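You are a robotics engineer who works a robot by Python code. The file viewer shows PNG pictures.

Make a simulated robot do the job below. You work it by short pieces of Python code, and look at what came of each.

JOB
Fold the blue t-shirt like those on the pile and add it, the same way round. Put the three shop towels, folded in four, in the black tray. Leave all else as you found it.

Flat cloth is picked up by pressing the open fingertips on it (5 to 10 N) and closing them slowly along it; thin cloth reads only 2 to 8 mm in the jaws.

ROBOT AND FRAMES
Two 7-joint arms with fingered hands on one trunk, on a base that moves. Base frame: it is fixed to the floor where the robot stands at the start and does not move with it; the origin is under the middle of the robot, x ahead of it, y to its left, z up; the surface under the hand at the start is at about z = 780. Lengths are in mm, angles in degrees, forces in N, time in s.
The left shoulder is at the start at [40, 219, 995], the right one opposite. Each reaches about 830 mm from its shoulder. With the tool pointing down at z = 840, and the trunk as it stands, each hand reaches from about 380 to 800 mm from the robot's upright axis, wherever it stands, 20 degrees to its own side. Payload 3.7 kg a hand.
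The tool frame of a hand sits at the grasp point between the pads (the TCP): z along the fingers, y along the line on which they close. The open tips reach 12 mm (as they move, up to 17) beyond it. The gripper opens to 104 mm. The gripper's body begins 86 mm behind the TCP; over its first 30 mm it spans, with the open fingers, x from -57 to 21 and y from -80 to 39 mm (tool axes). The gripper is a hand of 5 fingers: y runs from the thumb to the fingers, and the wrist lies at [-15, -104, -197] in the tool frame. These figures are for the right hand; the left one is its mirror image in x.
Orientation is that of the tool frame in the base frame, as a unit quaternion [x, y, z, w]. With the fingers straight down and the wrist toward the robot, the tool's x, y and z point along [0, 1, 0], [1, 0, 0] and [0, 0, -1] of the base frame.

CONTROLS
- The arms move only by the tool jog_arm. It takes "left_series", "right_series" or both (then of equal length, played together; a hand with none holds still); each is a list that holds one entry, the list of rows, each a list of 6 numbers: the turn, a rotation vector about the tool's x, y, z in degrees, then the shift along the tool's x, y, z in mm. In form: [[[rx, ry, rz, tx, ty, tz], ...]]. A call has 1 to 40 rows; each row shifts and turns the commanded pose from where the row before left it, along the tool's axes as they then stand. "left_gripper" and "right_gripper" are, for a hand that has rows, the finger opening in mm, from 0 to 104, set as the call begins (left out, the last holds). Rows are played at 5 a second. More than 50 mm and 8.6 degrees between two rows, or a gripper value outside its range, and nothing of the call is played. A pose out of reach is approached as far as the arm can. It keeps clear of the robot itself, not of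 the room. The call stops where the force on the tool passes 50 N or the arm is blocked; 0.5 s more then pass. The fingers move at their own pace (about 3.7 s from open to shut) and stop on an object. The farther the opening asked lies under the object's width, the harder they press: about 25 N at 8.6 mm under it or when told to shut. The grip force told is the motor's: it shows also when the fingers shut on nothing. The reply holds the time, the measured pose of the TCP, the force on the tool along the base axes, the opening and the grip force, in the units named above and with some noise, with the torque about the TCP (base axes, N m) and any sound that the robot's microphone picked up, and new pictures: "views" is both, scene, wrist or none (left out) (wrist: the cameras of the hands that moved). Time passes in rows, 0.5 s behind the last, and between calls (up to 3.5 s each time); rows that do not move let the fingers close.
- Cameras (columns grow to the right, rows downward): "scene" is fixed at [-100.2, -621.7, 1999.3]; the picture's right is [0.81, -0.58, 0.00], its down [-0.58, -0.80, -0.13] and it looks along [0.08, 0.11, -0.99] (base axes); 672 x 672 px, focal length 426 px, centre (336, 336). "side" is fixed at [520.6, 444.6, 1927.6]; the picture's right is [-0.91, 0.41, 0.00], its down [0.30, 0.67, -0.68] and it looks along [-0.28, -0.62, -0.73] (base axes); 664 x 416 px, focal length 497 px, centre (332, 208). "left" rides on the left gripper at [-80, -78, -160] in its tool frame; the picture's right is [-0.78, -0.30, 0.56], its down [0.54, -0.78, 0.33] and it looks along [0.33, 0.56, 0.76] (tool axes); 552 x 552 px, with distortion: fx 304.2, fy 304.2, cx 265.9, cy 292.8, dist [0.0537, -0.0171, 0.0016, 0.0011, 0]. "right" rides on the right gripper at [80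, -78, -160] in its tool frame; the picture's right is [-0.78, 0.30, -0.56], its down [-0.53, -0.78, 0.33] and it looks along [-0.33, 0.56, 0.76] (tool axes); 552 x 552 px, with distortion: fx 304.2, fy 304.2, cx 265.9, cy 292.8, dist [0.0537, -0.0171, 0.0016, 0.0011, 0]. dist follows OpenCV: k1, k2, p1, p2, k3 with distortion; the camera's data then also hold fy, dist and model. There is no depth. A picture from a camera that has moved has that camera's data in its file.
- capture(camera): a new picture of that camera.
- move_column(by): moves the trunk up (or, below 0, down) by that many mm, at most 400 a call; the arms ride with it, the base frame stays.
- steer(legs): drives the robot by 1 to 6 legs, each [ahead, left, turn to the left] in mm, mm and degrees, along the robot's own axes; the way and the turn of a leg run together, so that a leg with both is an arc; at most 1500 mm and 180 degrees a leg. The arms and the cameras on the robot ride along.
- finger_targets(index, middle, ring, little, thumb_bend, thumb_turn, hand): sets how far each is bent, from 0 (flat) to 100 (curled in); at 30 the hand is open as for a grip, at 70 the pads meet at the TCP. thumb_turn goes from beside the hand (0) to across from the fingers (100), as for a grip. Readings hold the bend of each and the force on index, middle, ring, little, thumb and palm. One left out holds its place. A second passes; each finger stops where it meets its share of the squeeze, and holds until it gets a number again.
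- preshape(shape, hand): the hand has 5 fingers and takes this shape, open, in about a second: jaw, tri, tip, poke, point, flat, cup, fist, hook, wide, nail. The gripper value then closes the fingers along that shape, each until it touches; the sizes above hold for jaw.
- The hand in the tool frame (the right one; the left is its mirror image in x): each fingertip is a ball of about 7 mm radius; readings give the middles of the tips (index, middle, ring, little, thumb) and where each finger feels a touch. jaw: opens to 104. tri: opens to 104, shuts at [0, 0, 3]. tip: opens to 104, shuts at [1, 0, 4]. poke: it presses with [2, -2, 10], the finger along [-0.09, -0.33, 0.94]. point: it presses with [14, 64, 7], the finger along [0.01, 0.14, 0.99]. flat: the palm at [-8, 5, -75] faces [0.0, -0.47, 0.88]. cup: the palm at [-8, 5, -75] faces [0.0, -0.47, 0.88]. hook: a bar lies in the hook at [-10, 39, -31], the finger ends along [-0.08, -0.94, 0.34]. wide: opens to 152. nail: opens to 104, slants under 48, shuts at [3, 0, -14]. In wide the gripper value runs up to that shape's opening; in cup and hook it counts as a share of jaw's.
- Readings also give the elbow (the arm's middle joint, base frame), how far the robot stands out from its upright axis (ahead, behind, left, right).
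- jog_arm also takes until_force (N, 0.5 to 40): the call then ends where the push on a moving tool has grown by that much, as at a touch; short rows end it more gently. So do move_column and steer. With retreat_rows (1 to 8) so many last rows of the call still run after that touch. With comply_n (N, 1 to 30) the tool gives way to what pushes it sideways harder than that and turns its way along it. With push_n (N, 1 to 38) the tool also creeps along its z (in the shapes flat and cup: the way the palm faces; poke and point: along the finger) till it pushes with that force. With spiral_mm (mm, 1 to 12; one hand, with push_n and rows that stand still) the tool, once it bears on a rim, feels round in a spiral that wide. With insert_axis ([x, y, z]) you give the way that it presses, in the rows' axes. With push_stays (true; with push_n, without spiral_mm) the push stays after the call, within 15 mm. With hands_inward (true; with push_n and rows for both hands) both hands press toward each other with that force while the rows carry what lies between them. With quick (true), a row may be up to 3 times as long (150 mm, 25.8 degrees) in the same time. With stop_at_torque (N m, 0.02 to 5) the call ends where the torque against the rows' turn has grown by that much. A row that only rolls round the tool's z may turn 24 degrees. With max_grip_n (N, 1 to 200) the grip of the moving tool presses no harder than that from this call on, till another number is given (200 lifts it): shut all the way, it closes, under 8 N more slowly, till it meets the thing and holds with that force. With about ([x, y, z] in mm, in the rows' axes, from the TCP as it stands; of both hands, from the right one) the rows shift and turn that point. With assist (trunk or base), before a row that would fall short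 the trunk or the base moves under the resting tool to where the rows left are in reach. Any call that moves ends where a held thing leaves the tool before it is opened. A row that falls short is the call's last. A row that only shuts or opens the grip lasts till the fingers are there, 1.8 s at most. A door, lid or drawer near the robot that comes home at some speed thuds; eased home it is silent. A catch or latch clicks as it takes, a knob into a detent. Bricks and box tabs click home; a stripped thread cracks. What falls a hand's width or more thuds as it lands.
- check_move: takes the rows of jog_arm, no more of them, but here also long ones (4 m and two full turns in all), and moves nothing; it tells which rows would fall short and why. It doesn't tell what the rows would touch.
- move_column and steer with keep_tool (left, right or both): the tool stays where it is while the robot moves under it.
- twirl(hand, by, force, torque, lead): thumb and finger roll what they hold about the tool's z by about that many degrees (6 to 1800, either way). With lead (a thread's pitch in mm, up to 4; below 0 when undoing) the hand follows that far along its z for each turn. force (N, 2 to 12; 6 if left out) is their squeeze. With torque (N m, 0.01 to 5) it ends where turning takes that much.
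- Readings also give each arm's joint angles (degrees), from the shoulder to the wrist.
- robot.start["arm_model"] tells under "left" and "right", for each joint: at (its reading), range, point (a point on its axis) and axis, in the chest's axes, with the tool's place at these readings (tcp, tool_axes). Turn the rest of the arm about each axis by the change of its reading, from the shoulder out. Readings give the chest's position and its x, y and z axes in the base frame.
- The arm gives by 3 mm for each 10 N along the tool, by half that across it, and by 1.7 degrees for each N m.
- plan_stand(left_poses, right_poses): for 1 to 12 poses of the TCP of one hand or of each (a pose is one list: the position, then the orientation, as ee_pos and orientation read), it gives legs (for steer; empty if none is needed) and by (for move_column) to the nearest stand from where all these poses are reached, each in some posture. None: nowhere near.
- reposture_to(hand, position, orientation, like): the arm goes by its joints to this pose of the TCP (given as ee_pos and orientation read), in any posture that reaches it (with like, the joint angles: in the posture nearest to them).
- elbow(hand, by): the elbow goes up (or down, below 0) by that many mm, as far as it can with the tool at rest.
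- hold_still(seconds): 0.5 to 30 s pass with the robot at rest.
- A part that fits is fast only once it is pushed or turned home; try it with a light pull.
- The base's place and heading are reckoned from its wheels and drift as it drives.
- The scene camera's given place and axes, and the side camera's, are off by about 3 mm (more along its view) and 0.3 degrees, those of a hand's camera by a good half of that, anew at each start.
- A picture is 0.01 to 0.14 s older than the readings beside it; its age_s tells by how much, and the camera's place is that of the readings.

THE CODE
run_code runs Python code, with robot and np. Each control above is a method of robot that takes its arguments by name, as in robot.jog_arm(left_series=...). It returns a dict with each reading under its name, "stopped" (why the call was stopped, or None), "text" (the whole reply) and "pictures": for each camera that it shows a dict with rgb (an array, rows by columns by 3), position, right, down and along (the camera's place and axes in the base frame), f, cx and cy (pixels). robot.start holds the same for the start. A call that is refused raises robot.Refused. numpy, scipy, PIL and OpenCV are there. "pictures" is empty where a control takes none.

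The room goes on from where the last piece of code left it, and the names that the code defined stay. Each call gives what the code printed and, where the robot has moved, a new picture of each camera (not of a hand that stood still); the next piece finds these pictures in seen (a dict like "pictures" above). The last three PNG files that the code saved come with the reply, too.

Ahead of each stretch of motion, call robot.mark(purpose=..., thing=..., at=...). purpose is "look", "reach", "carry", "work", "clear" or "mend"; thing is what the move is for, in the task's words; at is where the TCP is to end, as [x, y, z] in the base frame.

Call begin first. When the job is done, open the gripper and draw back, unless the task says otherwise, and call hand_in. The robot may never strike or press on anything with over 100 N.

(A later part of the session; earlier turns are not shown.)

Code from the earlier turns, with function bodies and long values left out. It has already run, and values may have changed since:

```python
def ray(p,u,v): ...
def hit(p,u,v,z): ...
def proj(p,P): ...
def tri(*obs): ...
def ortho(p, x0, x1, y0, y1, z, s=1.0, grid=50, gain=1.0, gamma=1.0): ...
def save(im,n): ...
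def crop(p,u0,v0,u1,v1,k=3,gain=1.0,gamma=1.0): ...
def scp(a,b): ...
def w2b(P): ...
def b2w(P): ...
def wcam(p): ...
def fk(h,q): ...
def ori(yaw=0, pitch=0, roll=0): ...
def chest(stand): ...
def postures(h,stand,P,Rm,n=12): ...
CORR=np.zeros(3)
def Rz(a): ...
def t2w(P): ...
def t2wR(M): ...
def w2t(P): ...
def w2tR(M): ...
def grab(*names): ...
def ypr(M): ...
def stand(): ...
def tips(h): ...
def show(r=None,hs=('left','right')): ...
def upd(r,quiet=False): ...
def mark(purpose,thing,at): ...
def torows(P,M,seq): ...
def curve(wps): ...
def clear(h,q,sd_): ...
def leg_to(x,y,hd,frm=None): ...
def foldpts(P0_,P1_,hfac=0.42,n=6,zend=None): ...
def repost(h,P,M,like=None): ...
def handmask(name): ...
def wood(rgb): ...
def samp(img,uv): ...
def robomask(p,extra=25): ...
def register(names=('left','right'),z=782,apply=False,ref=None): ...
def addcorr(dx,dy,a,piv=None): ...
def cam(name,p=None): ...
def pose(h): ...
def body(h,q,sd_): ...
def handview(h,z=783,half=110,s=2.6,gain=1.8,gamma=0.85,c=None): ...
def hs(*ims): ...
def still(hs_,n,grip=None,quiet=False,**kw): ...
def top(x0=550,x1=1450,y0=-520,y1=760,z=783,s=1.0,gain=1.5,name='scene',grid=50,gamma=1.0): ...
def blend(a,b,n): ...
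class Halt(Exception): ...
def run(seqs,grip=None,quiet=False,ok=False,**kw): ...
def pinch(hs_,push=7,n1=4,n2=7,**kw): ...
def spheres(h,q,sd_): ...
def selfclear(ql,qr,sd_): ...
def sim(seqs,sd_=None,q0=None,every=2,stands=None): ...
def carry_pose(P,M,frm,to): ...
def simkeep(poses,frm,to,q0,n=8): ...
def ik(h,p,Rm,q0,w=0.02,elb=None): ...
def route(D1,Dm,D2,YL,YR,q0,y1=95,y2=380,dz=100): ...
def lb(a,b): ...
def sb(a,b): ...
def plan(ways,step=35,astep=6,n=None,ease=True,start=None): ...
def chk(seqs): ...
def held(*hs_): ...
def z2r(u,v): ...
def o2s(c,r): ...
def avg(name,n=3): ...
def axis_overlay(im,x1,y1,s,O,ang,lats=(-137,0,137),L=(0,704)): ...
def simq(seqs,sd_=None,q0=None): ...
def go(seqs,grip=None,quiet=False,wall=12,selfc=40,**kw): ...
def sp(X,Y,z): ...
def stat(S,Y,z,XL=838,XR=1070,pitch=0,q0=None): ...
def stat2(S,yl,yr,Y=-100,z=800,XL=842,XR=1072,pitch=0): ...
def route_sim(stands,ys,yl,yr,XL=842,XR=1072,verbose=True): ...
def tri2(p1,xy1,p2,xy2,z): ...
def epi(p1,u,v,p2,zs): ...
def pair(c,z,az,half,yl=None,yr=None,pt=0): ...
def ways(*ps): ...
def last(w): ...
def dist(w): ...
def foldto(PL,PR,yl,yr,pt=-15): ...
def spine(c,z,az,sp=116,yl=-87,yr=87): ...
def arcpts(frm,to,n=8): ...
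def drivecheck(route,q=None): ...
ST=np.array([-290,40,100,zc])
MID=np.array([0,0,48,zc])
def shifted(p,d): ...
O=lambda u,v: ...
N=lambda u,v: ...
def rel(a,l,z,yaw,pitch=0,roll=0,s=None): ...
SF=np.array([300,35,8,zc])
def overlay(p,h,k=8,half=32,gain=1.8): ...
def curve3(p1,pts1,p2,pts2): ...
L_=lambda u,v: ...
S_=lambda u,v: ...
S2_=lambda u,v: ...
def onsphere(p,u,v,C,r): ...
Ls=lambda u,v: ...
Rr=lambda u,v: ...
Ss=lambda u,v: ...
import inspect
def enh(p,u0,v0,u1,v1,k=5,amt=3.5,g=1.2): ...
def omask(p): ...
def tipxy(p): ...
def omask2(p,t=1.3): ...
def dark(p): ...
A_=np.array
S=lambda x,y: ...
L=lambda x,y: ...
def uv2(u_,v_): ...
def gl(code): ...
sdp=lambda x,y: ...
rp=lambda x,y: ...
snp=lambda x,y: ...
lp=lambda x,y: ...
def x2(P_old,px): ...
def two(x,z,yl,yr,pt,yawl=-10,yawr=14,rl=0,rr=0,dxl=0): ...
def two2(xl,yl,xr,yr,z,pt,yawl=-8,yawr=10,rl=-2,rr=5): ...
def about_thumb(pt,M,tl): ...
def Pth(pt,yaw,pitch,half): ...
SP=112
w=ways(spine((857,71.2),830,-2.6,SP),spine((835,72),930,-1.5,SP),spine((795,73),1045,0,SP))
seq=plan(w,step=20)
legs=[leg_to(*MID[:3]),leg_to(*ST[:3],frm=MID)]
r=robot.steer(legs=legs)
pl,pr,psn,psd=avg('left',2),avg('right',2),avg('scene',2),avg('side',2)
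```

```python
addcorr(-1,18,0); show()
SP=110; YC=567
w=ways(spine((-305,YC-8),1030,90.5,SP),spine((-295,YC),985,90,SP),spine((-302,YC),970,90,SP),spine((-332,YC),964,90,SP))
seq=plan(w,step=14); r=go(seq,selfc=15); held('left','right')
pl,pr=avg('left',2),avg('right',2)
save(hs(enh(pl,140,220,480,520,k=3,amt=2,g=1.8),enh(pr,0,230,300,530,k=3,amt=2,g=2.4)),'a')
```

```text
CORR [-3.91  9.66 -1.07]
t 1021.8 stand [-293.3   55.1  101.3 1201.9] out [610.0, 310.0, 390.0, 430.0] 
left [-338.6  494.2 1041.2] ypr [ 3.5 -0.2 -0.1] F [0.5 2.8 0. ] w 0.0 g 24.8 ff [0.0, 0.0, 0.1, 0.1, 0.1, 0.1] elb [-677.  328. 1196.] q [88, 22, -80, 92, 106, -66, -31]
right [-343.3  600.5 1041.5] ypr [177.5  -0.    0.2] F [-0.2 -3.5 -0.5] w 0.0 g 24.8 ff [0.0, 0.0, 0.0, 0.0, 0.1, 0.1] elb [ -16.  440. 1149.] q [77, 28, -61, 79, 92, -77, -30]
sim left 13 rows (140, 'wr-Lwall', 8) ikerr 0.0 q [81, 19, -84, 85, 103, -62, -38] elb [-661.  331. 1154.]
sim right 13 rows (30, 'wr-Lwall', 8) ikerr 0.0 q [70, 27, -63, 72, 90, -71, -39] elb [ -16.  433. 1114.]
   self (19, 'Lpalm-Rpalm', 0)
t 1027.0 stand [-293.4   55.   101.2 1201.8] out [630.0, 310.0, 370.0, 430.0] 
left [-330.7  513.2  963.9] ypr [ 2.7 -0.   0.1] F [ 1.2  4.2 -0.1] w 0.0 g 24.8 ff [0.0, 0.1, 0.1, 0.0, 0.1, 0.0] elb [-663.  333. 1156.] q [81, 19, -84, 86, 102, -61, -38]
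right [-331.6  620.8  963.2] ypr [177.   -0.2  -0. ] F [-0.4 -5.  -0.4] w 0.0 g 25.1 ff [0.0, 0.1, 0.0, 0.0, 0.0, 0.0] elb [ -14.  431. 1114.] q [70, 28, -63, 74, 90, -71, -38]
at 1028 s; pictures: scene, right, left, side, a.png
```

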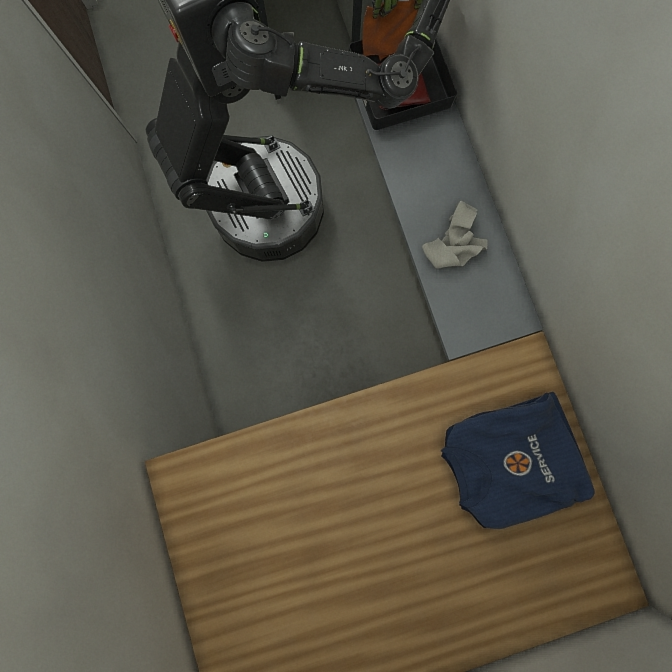

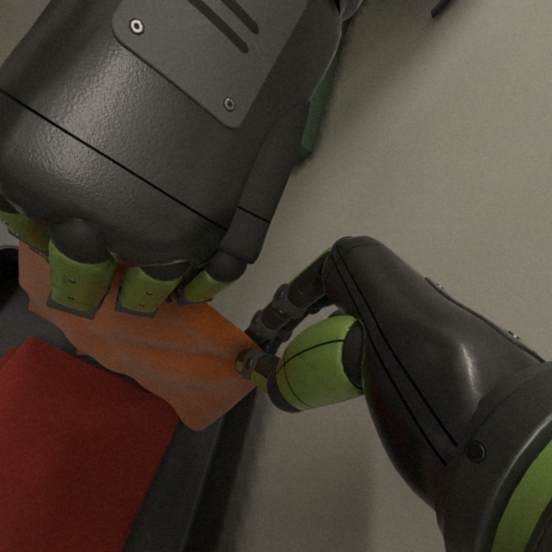

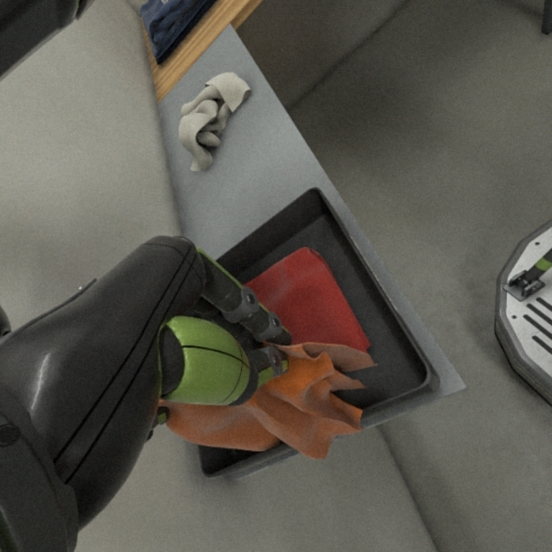

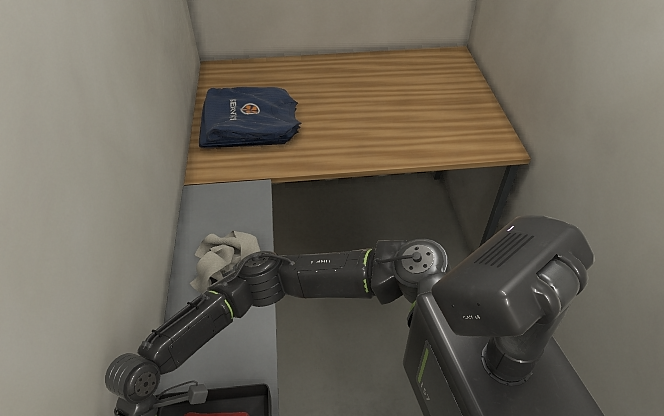

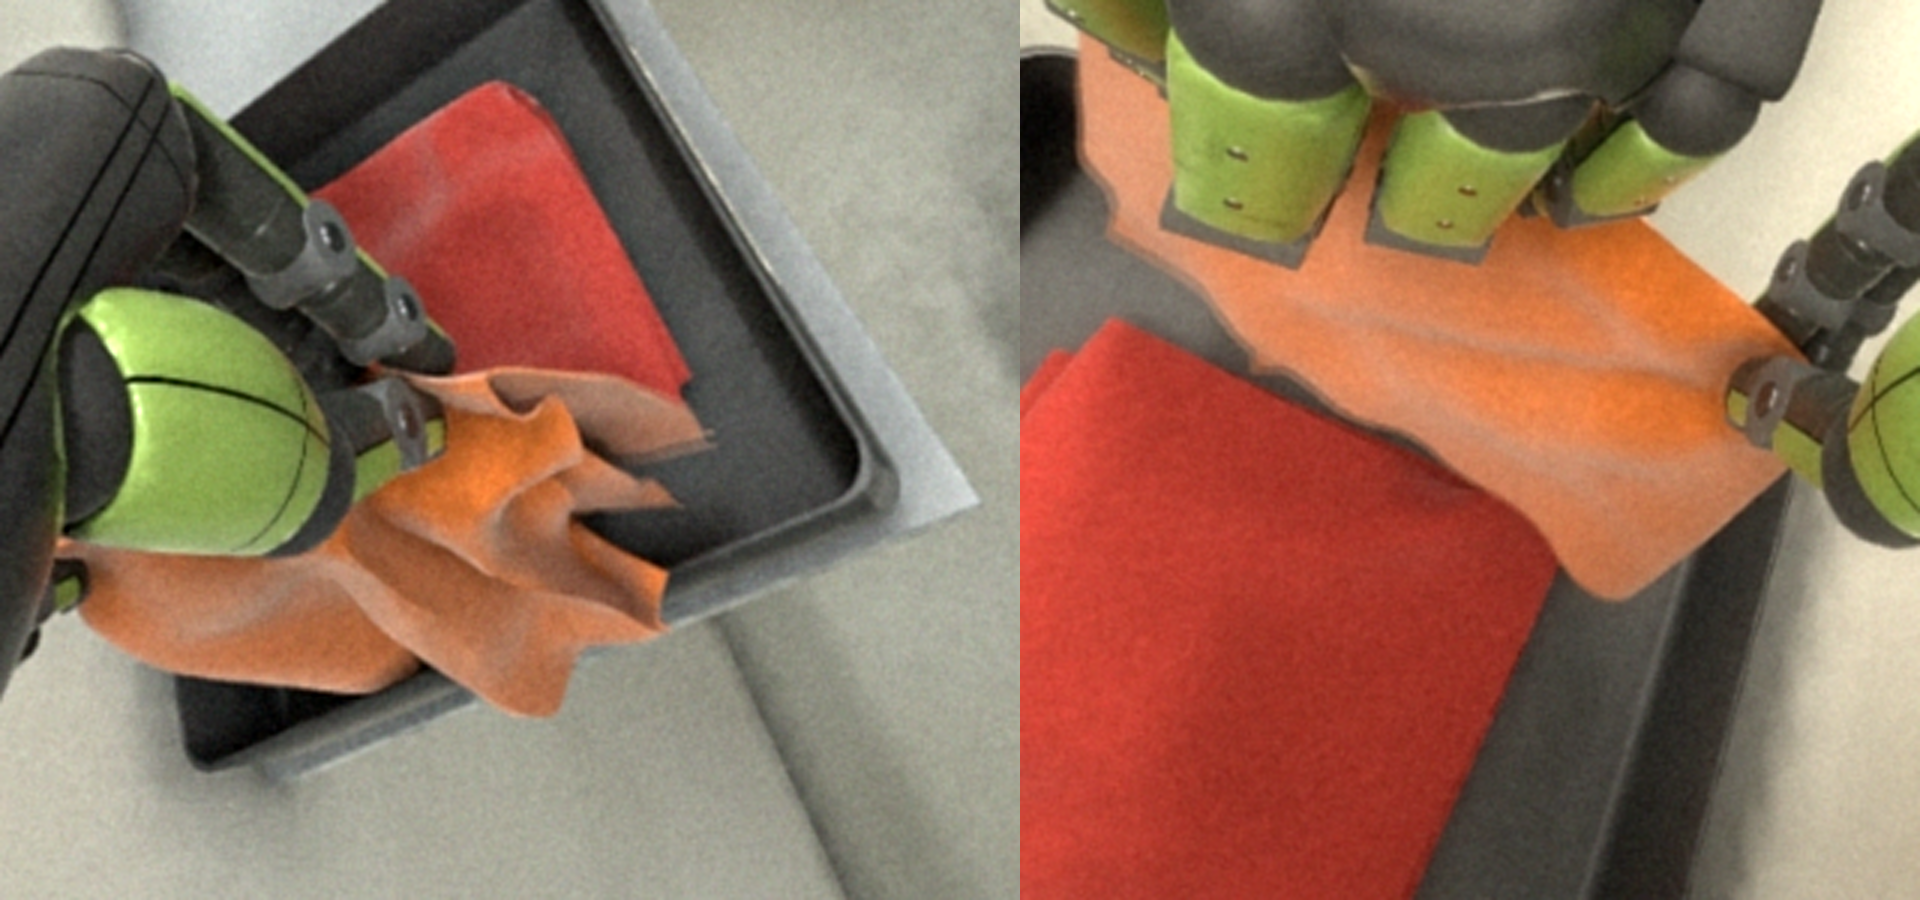

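```python
SP=106
w=ways(spine((-314,YC),958,90,SP),spine((-305,YC),943,90,SP),spine((-272,YC),934,90,SP),spine((-232,YC),910,90,SP))
seq=plan(w,step=12); r=go(seq,selfc=12); held('left','right')
pl,pr=avg('left',2),avg('right',2)
save(hs(enh(pl,140,240,480,552,k=3,amt=2,g=1.8),enh(pr,0,230,300,530,k=3,amt=2,g=2.4)),'a')
```

```text
sim left 13 rows (138, 'wr-Lwall', 2) ikerr 0.0 q [77, 3, -90, 73, 98, -54, -35] elb [-577.  355. 1131.]
sim right 13 rows (32, 'wr-Lwall', 0) ikerr 0.0 q [62, 40, -60, 76, 94, -69, -50] elb [  52.  399. 1091.]
   self (18, 'Lpalm-Rpalm', 2)
t 1030.8 stand [-293.4   55.   101.3 1202. ] out [610.0, 310.0, 280.0, 490.0] 
left [-231.8  513.6  909.9] ypr [ 3.1  0.  -0.1] F [0.8 3.6 0.1] w 0.0 g 24.7 ff [0.0, 0.0, 0.1, 0.0, 0.0, 0.0] elb [-580.  355. 1128.] q [76, 4, -88, 75, 96, -55, -33]
right [-231.   620.7  908.9] ypr [177.    0.2   0.2] F [-0.4 -4.  -0.4] w 0.0 g 24.9 ff [0.0, 0.0, 0.0, 0.0, 0.0, 0.0] elb [  52.  396. 1089.] q [61, 40, -59, 77, 94, -70, -50]
at 1031 s; pictures: scene, right, left, side, a.png
```

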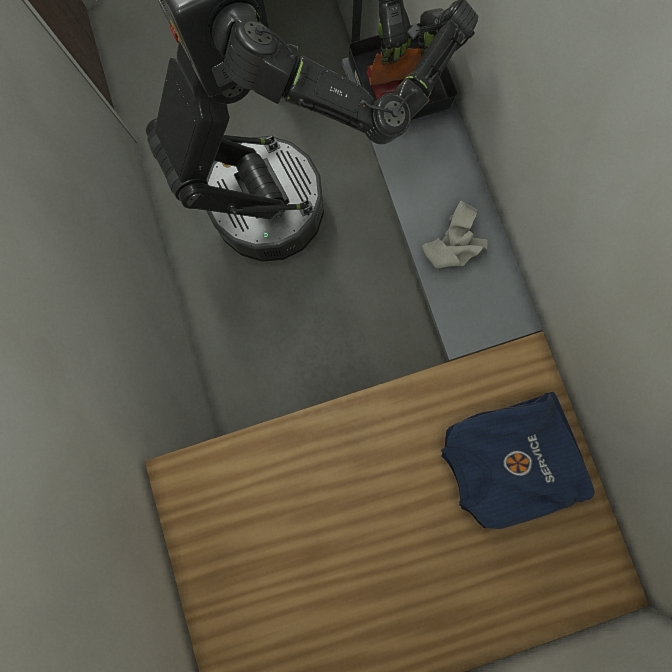

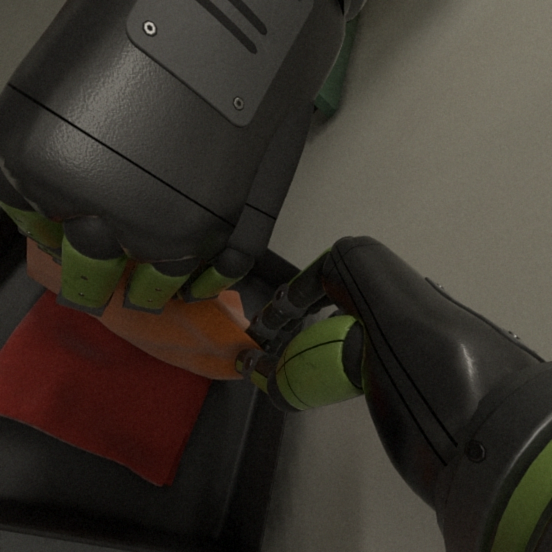

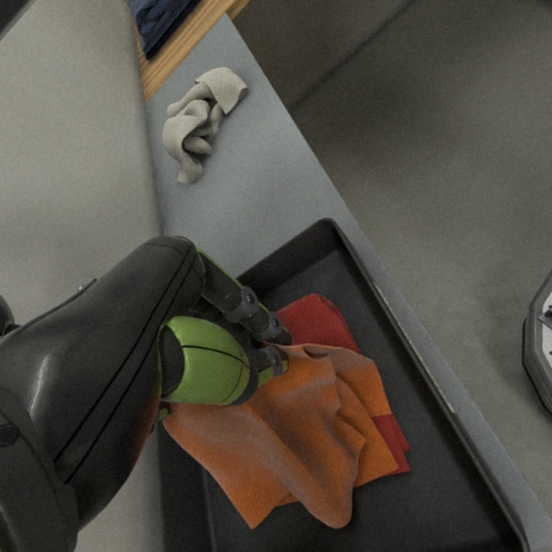

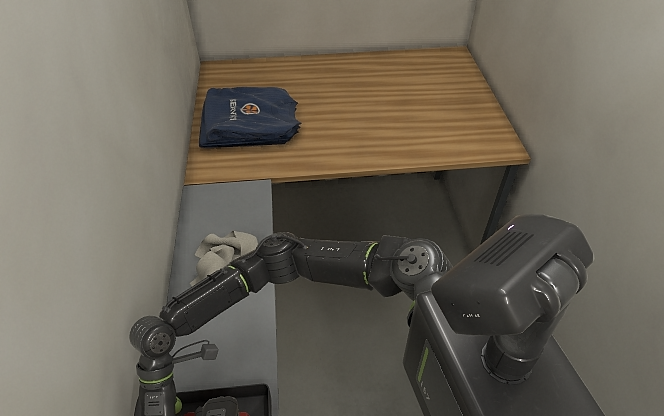

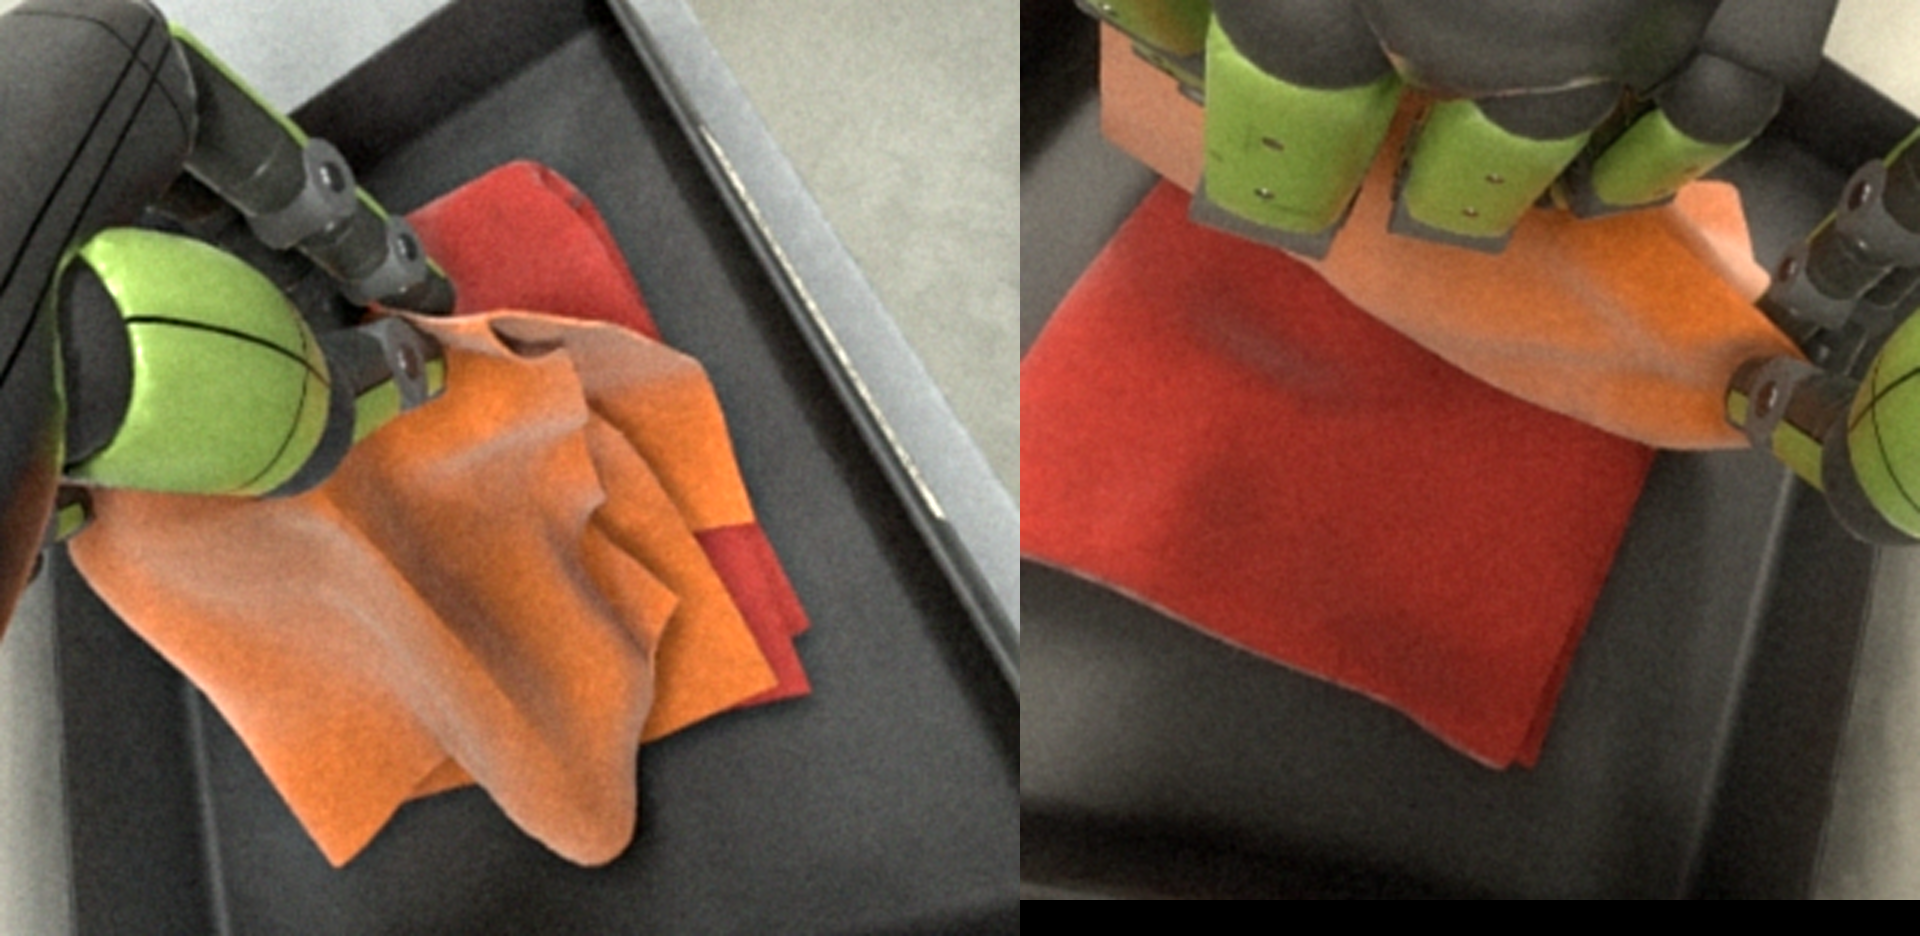

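```python
show()
```

```text
t 1030.8 stand [-293.4   55.   101.3 1202. ] out [610.0, 310.0, 280.0, 490.0] 
left [-231.8  513.6  909.9] ypr [ 3.1  0.  -0.1] F [0.8 3.6 0.1] w 0.0 g 24.7 ff [0.0, 0.0, 0.1, 0.0, 0.0, 0.0] elb [-580.  355. 1128.] q [76, 4, -88, 75, 96, -55, -33]
right [-231.   620.7  908.9] ypr [177.    0.2   0.2] F [-0.4 -4.  -0.4] w 0.0 g 24.9 ff [0.0, 0.0, 0.0, 0.0, 0.0, 0.0] elb [  52.  396. 1089.] q [61, 40, -59, 77, 94, -70, -50]
at 1031 s; pictures: none, as the robot has not moved
```

```python
ps,pd,pl,pr=[avg(n,2) for n in ('scene','side','left','right')]
save(hs(pl['rgb'],pr['rgb']),'a')
save(hs(ortho(ps,-420,-40,400,760,800,2.0,50,1.5),ortho(pl,-420,-40,400,760,803,2.0,50,1.5)),'b')
save(hs(ps['rgb'],pd['rgb']),'c')
```

```text
at 1031 s; pictures: a.png, b.png, c.png
```

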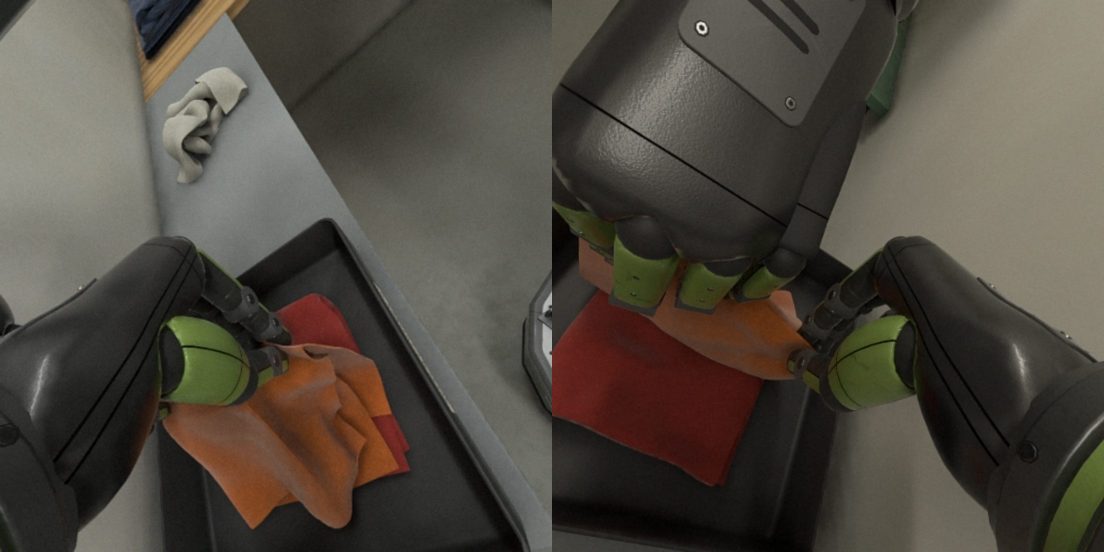

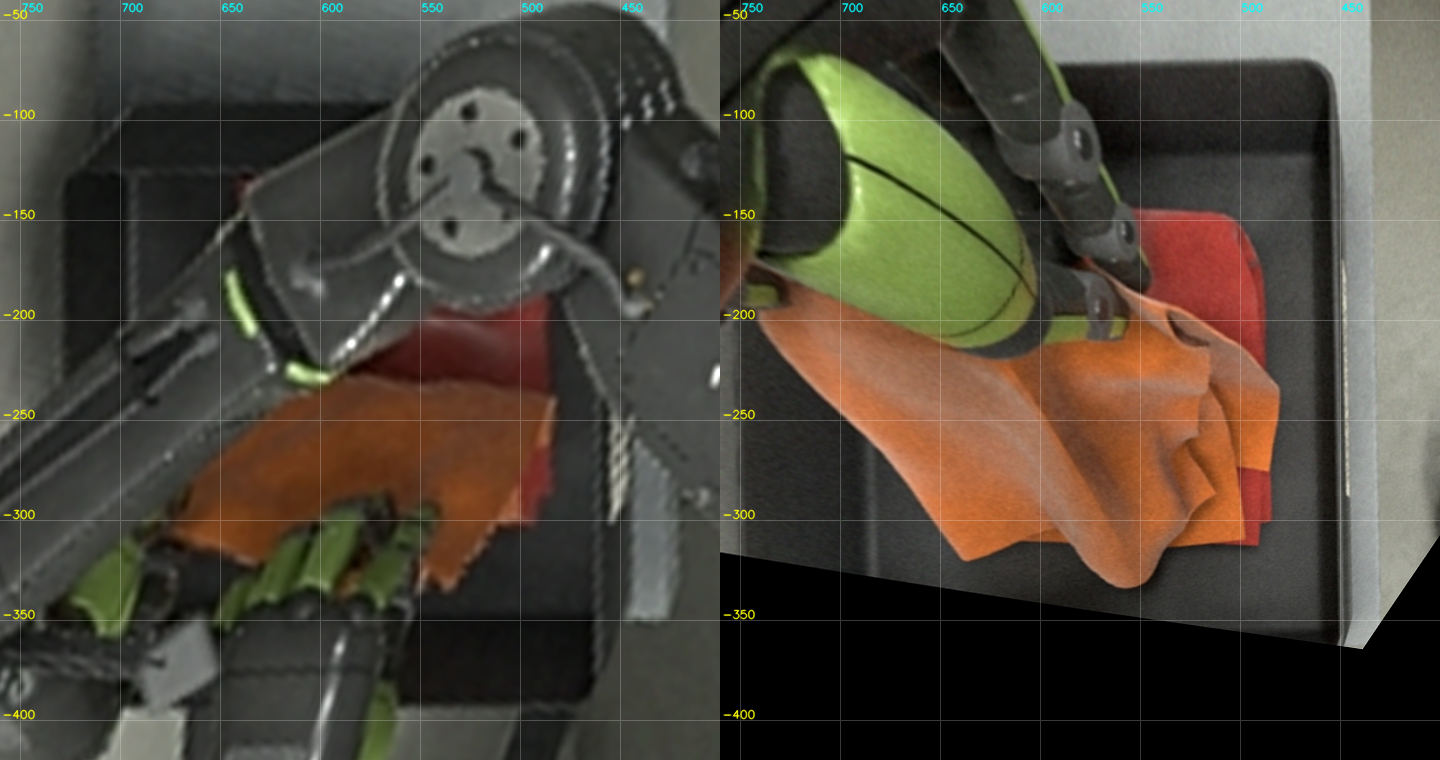

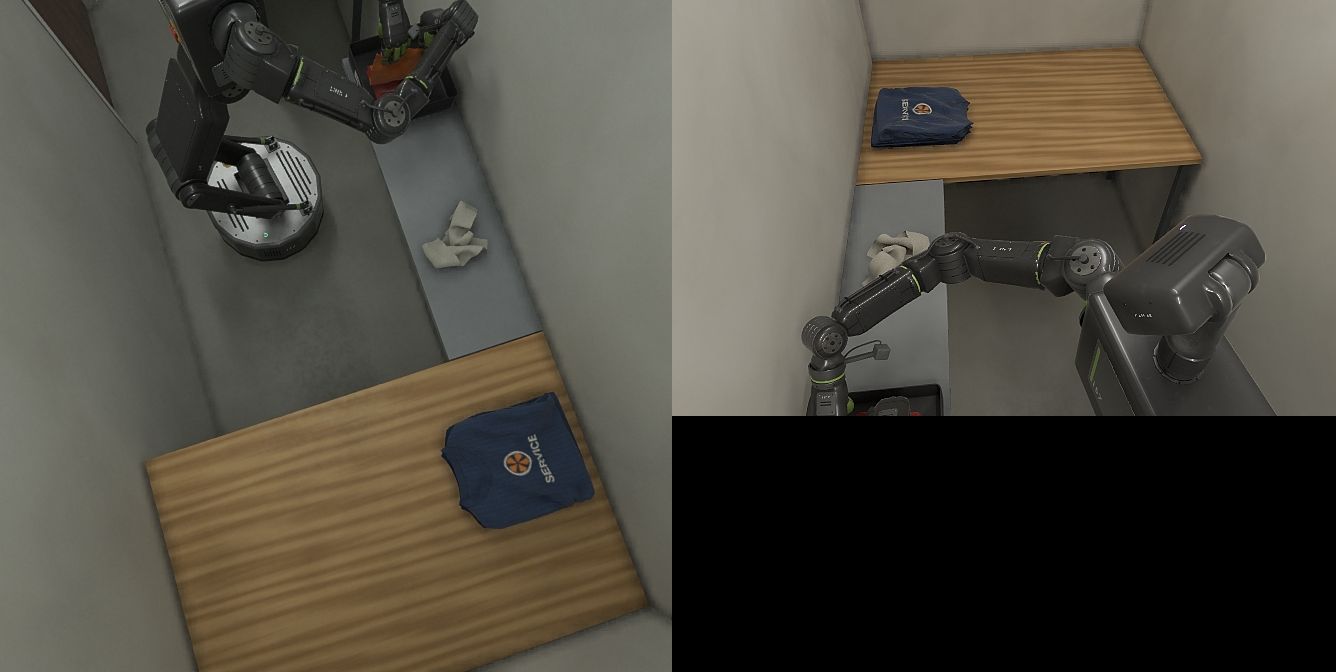

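```python
mark('carry','orange shop towel',[-160,YC,826])
W=ways(*[spine((X,YC),z,90,SP) for X,z in [(-212,892),(-190,868),(-170,843)]])
go(plan(W,step=14),selfc=12)
pl,pr=[avg(n,2) for n in ('left','right')]
save(hs(pl['rgb'],pr['rgb']),'a')
save(hs(ortho(pl,-420,-40,400,760,803,2.0,50,1.5),ortho(pr,-420,-40,400,760,803,2.0,50,1.5)),'b')
```

```text
sim left 9 rows (117, 'palm-shelf', 8) ikerr 0.0 q [69, -9, -90, 57, 93, -51, -40] elb [-505.  347. 1090.]
sim right 9 rows (32, 'wr-Lwall', 0) ikerr 0.0 q [53, 43, -58, 71, 97, -67, -63] elb [  74.  374. 1068.]
   self (18, 'Lpalm-Rpalm', 2)
t 1033.2 stand [-293.4   55.   101.2 1202.5] out [600.0, 310.0, 280.0, 500.0] 
left [-170.   514.5  842.8] ypr [ 3.1  0.  -0.2] F [0.8 1.5 0. ] w 0.0 g 24.5 ff [0.1, 0.1, 0.0, 0.1, 0.0, 0.0] elb [-510.  350. 1094.] q [70, -9, -92, 59, 94, -50, -38]
right [-170.6  620.2  844. ] ypr [176.9   0.2   0.2] F [ 0.  -2.3 -0.2] w 0.0 g 25.5 ff [0.0, 0.1, 0.0, 0.0, 0.1, 0.0] elb [  76.  373. 1071.] q [54, 44, -59, 72, 97, -66, -62]
at 1033 s; pictures: scene, right, left, side, a.png, b.png
```

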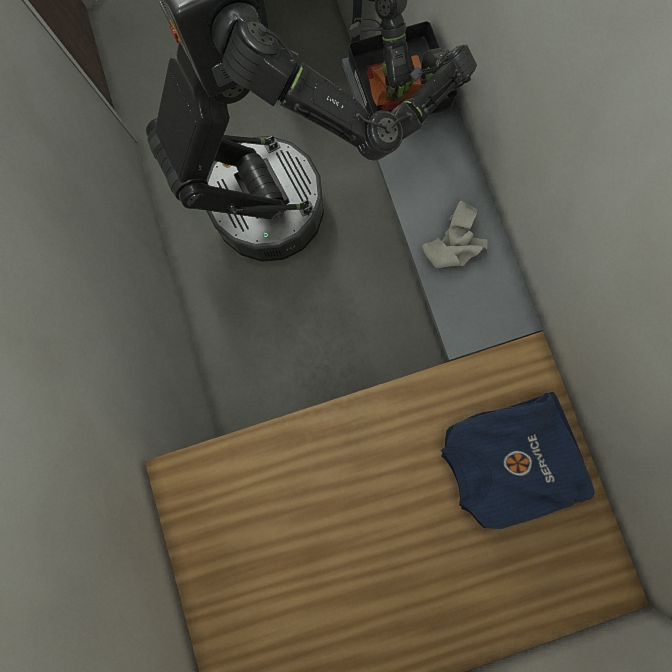

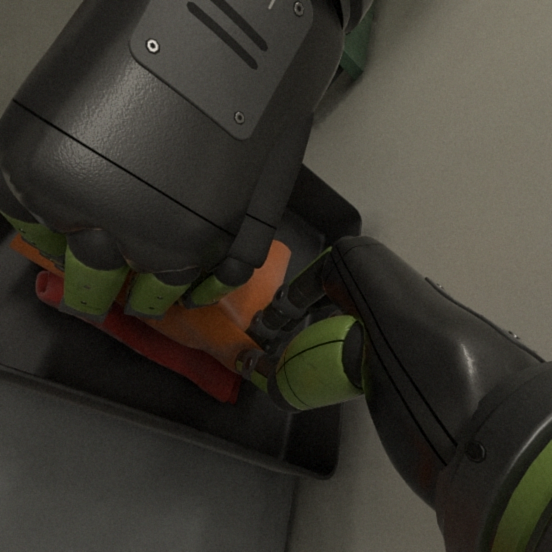

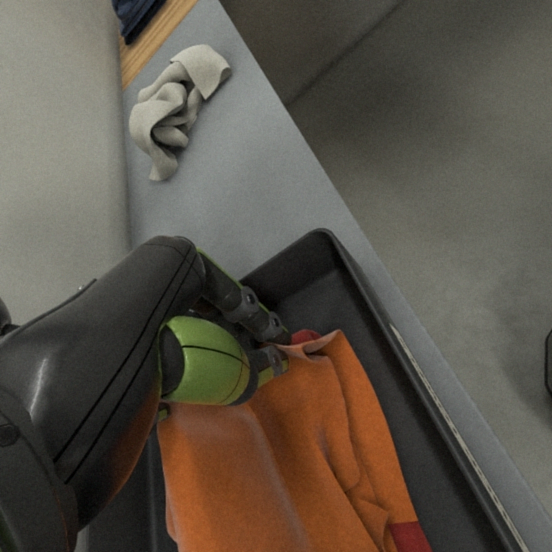

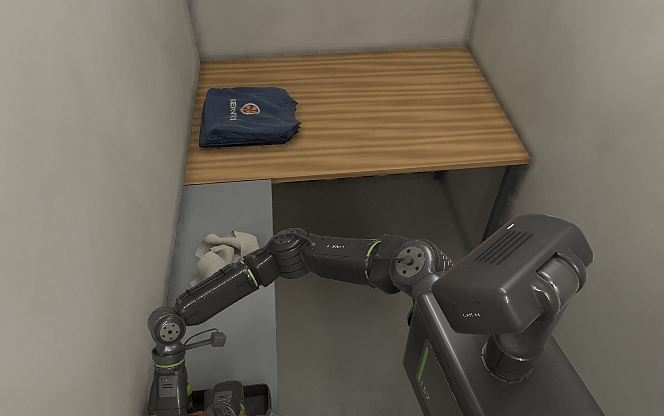

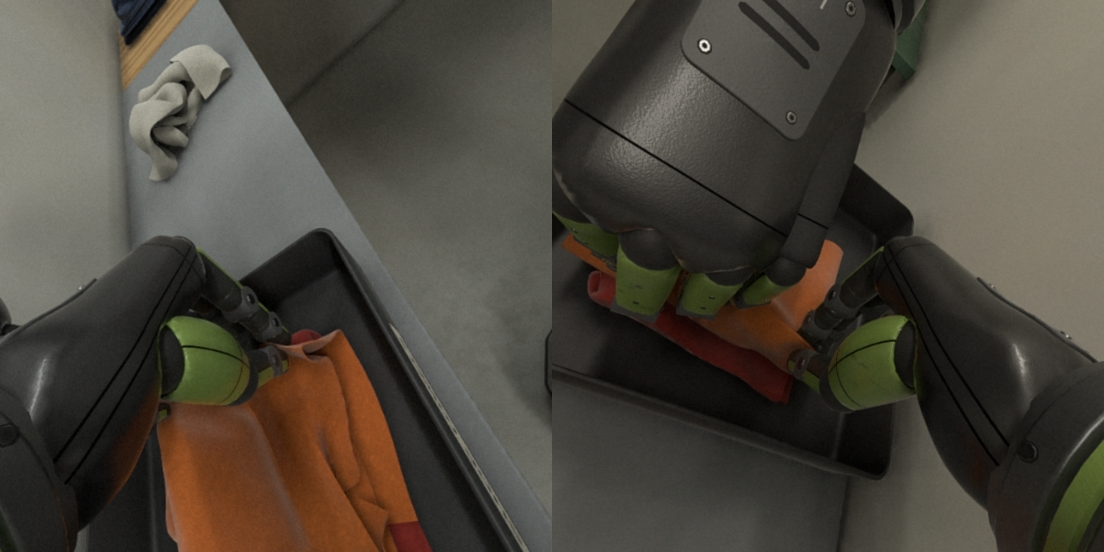

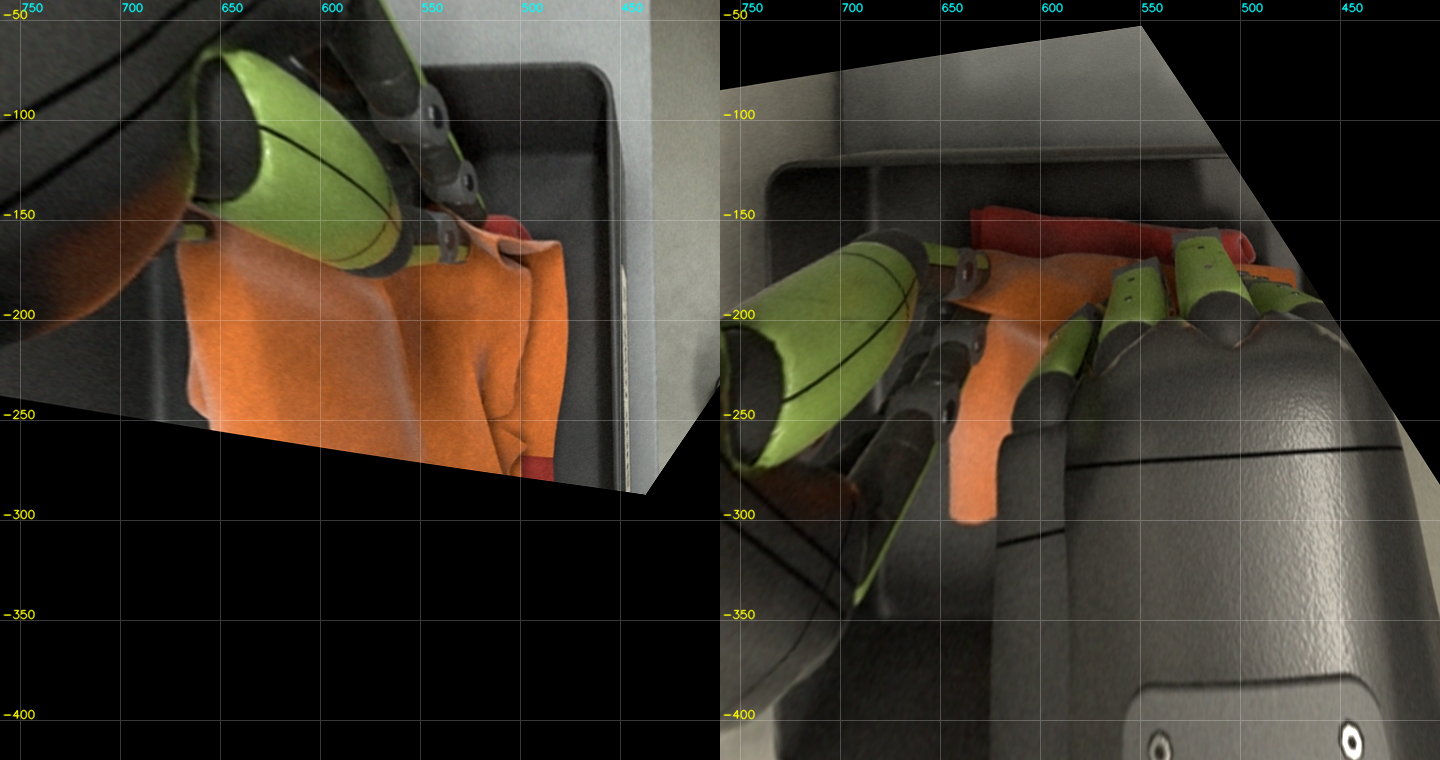

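```python
W=ways(*[spine((X,YC),z,90,SP) for X,z in [(-160,831),(-153,820)]])
go(plan(W,step=9),selfc=12)
mark('clear','orange shop towel',[-160,YC,900])
still(['left','right'],4,{'left':24,'right':24})
W=ways(*[spine((X,YC),z,90,sp) for X,z,sp in [(-153,840,SP),(-158,870,SP+2)]])
go(plan(W,step=12),selfc=12)
pl,pr=[avg(n,2) for n in ('left','right')]
save(hs(pl['rgb'],pr['rgb']),'a')
```

```text
sim left 5 rows (94, 'palm-shelf', 4) ikerr 0.1 q [66, -13, -90, 50, 93, -50, -43] elb [-480.  341. 1078.]
sim right 5 rows (32, 'wr-Lwall', 0) ikerr 0.0 q [52, 44, -58, 67, 99, -65, -68] elb [  77.  369. 1063.]
   self (18, 'Lpalm-Rpalm', 0)
t 1034.5 stand [-293.4   55.   101.3 1202.8] out [600.0, 310.0, 280.0, 510.0] 
left [-153.8  514.4  819.9] ypr [ 2.9 -0.   0. ] F [0.4 2.6 0.1] w 0.0 g 25.3 ff [0.0, 0.1, 0.0, 0.0, 0.0, 0.1] elb [-487.  343. 1081.] q [66, -13, -92, 52, 94, -49, -42]
right [-152.9  620.6  819.8] ypr [177.   -0.3  -0.2] F [-0.6 -2.8  0. ] w 0.0 g 24.9 ff [0.0, 0.0, 0.0, 0.1, 0.0, 0.0] elb [  78.  367. 1064.] q [52, 44, -58, 69, 98, -65, -67]
  > left_touch: [-, [10.3, 49.6, -21.2], -, -, -]
t 1036.2 stand [-293.4   55.   101.3 1202.8] out [600.0, 310.0, 280.0, 500.0] 
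left [-155.5  514.4  819.8] ypr [3.1 0.2 0.1] F [-3.8 -0.1  1.5] w 24.1 g 0.1 ff [0.0, 3.9, 0.1, 0.1, 0.0, 0.0] elb [-489.  343. 1081.] q [66, -12, -92, 53, 93, -48, -42]
right [-153.3  620.8  819.9] ypr [177.   -0.4  -0.3] F [ 0.2 -0.4 -0.7] w 24.8 g 0.0 ff [0.0, 0.1, 0.1, 0.0, 0.0, 0.0] elb [  78.  367. 1064.] q [52, 44, -58, 69, 98, -65, -67]
sim left 6 rows (98, 'palm-shelf', 0) ikerr 0.0 q [71, -10, -90, 59, 94, -52, -37] elb [-499.  352. 1105.]
sim right 6 rows (31, 'wr-Lwall', 5) ikerr 0.0 q [56, 46, -57, 73, 98, -69, -62] elb [  85.  373. 1082.]
   self (18, 'Lpalm-Rpalm', 0)
t 1037.8 stand [-293.3   55.1  101.2 1202.1] out [600.0, 310.0, 280.0, 520.0] 
left [-155.6  512.1  870.7] ypr [ 2.7 -0.4  0.1] F [ 0.  -0.1 -0.1] w 23.3 g 0.1 ff [0.0, 0.0, 0.0, 0.0, 0.1, 0.1] elb [-502.  355. 1110.] q [73, -10, -91, 60, 94, -51, -35]
right [-157.   620.8  870.3] ypr [177.    0.2   0.2] F [ 0.2 -0.8 -0.3] w 24.8 g 0.0 ff [0.0, 0.0, 0.0, 0.1, 0.0, 0.0] elb [  86.  371. 1080.] q [55, 46, -57, 74, 98, -69, -61]
at 1038 s; pictures: scene, right, left, side, a.png
```

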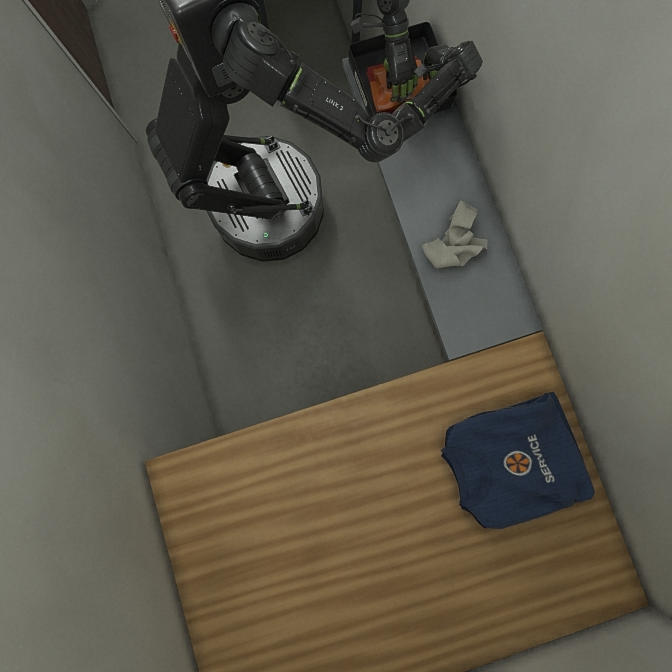

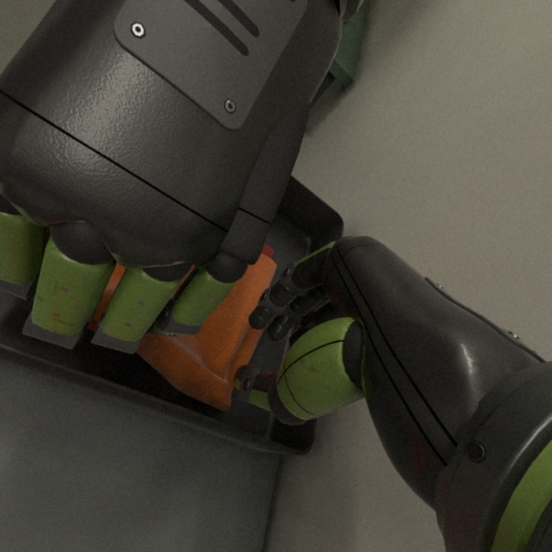

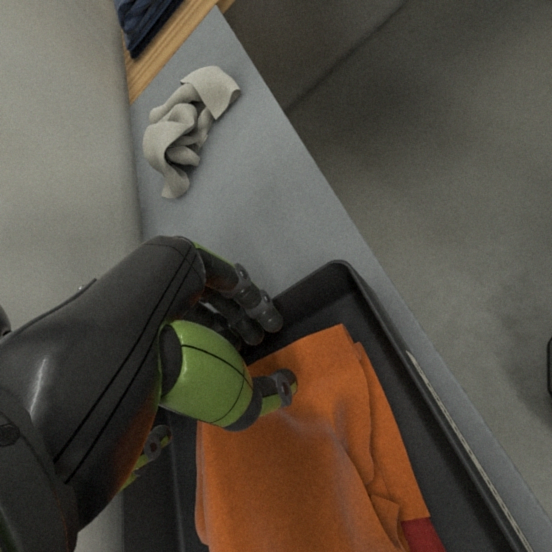

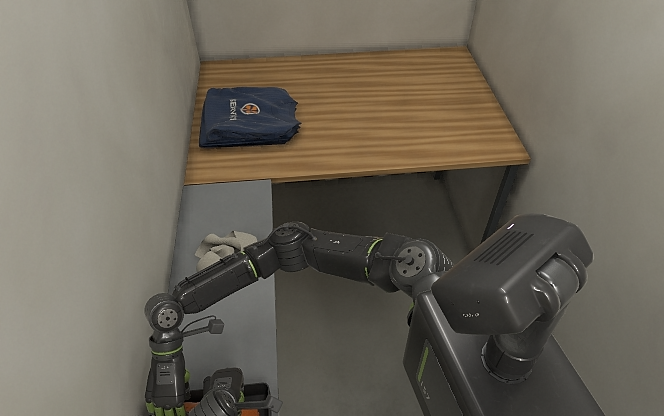

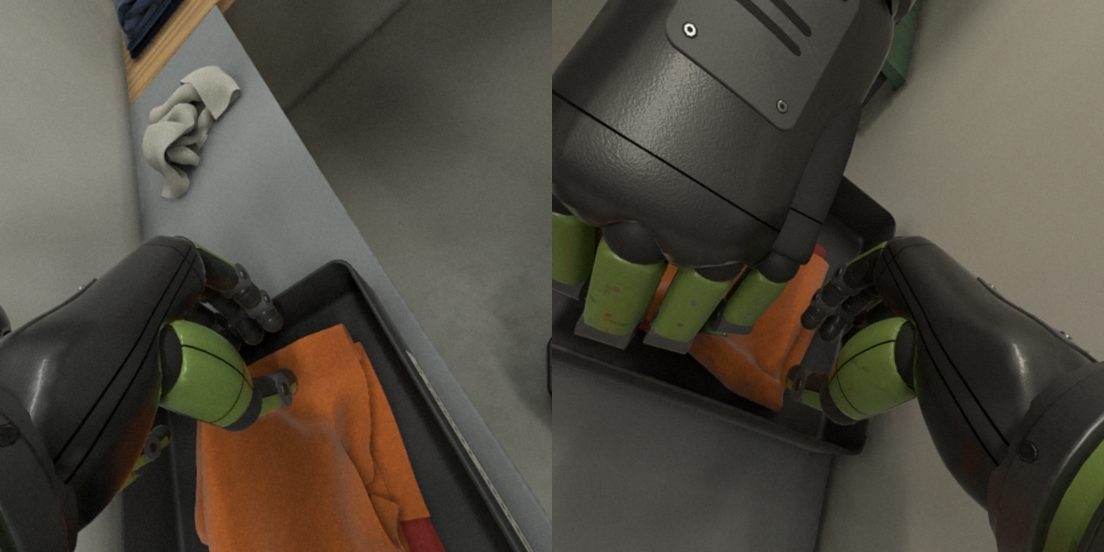

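```python
print(SF,MID,ST)
W={'left':[(A_([-185,505,930.]),ori(10)),(A_([-240,490,1020.]),ori(35))],
   'right':[(A_([-140,618,930.]),ori(170)),(A_([-40,560,1030.]),ori(135))]}
sq=plan(W,step=28)
mark('clear','orange shop towel',[-240,490,1020])
go(sq,selfc=12)
ps,pl,pr=[avg(n,3) for n in ('scene','left','right')]
save(hs(pl['rgb'],pr['rgb']),'a')
save(hs(ortho(ps,-420,-40,400,760,808,2.0,50,1.5),ortho(pl,-420,-40,400,760,808,2.0,50,1.5)),'b')
```

```text
[ 300.    35.     8.  1202.8] [   0.     0.    48.  1202.8] [-290.    40.   100.  1202.8]
sim left 11 rows (143, 'wr-Lwall', 0) ikerr 0.0 q [91, 10, -89, 98, 76, -57, 26] elb [-613.  354. 1210.]
sim right 11 rows (33, 'wr-Lwall', 0) ikerr 0.0 q [58, 81, -50, 109, 93, -63, -8] elb [ 205.  257. 1181.]
   self (24, 'Lpalm-Rpalm', 0)
t 1040.5 stand [-293.4   55.   101.3 1201.9] out [510.0, 320.0, 300.0, 600.0] 
left [-239.9  489.8 1019.5] ypr [35.   0.2 -0.1] F [-0.1  0.3  0.5] w 23.3 g 0.0 ff [0.0, 0.0, 0.1, 0.1, 0.0, 0.0] elb [-617.  354. 1219.] q [93, 10, -91, 99, 77, -55, 28]
right [ -40.7  559.7 1029.5] ypr [ 1.349e+02  3.000e-01 -1.000e-01] F [ 0.1 -0.4 -0.2] w 24.8 g 0.2 ff [0.0, 0.0, 0.0, 0.0, 0.0, 0.0] elb [ 204.  253. 1182.] q [58, 82, -50, 110, 93, -62, -8]
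at 1040 s; pictures: scene, right, left, side, a.png, b.png
```

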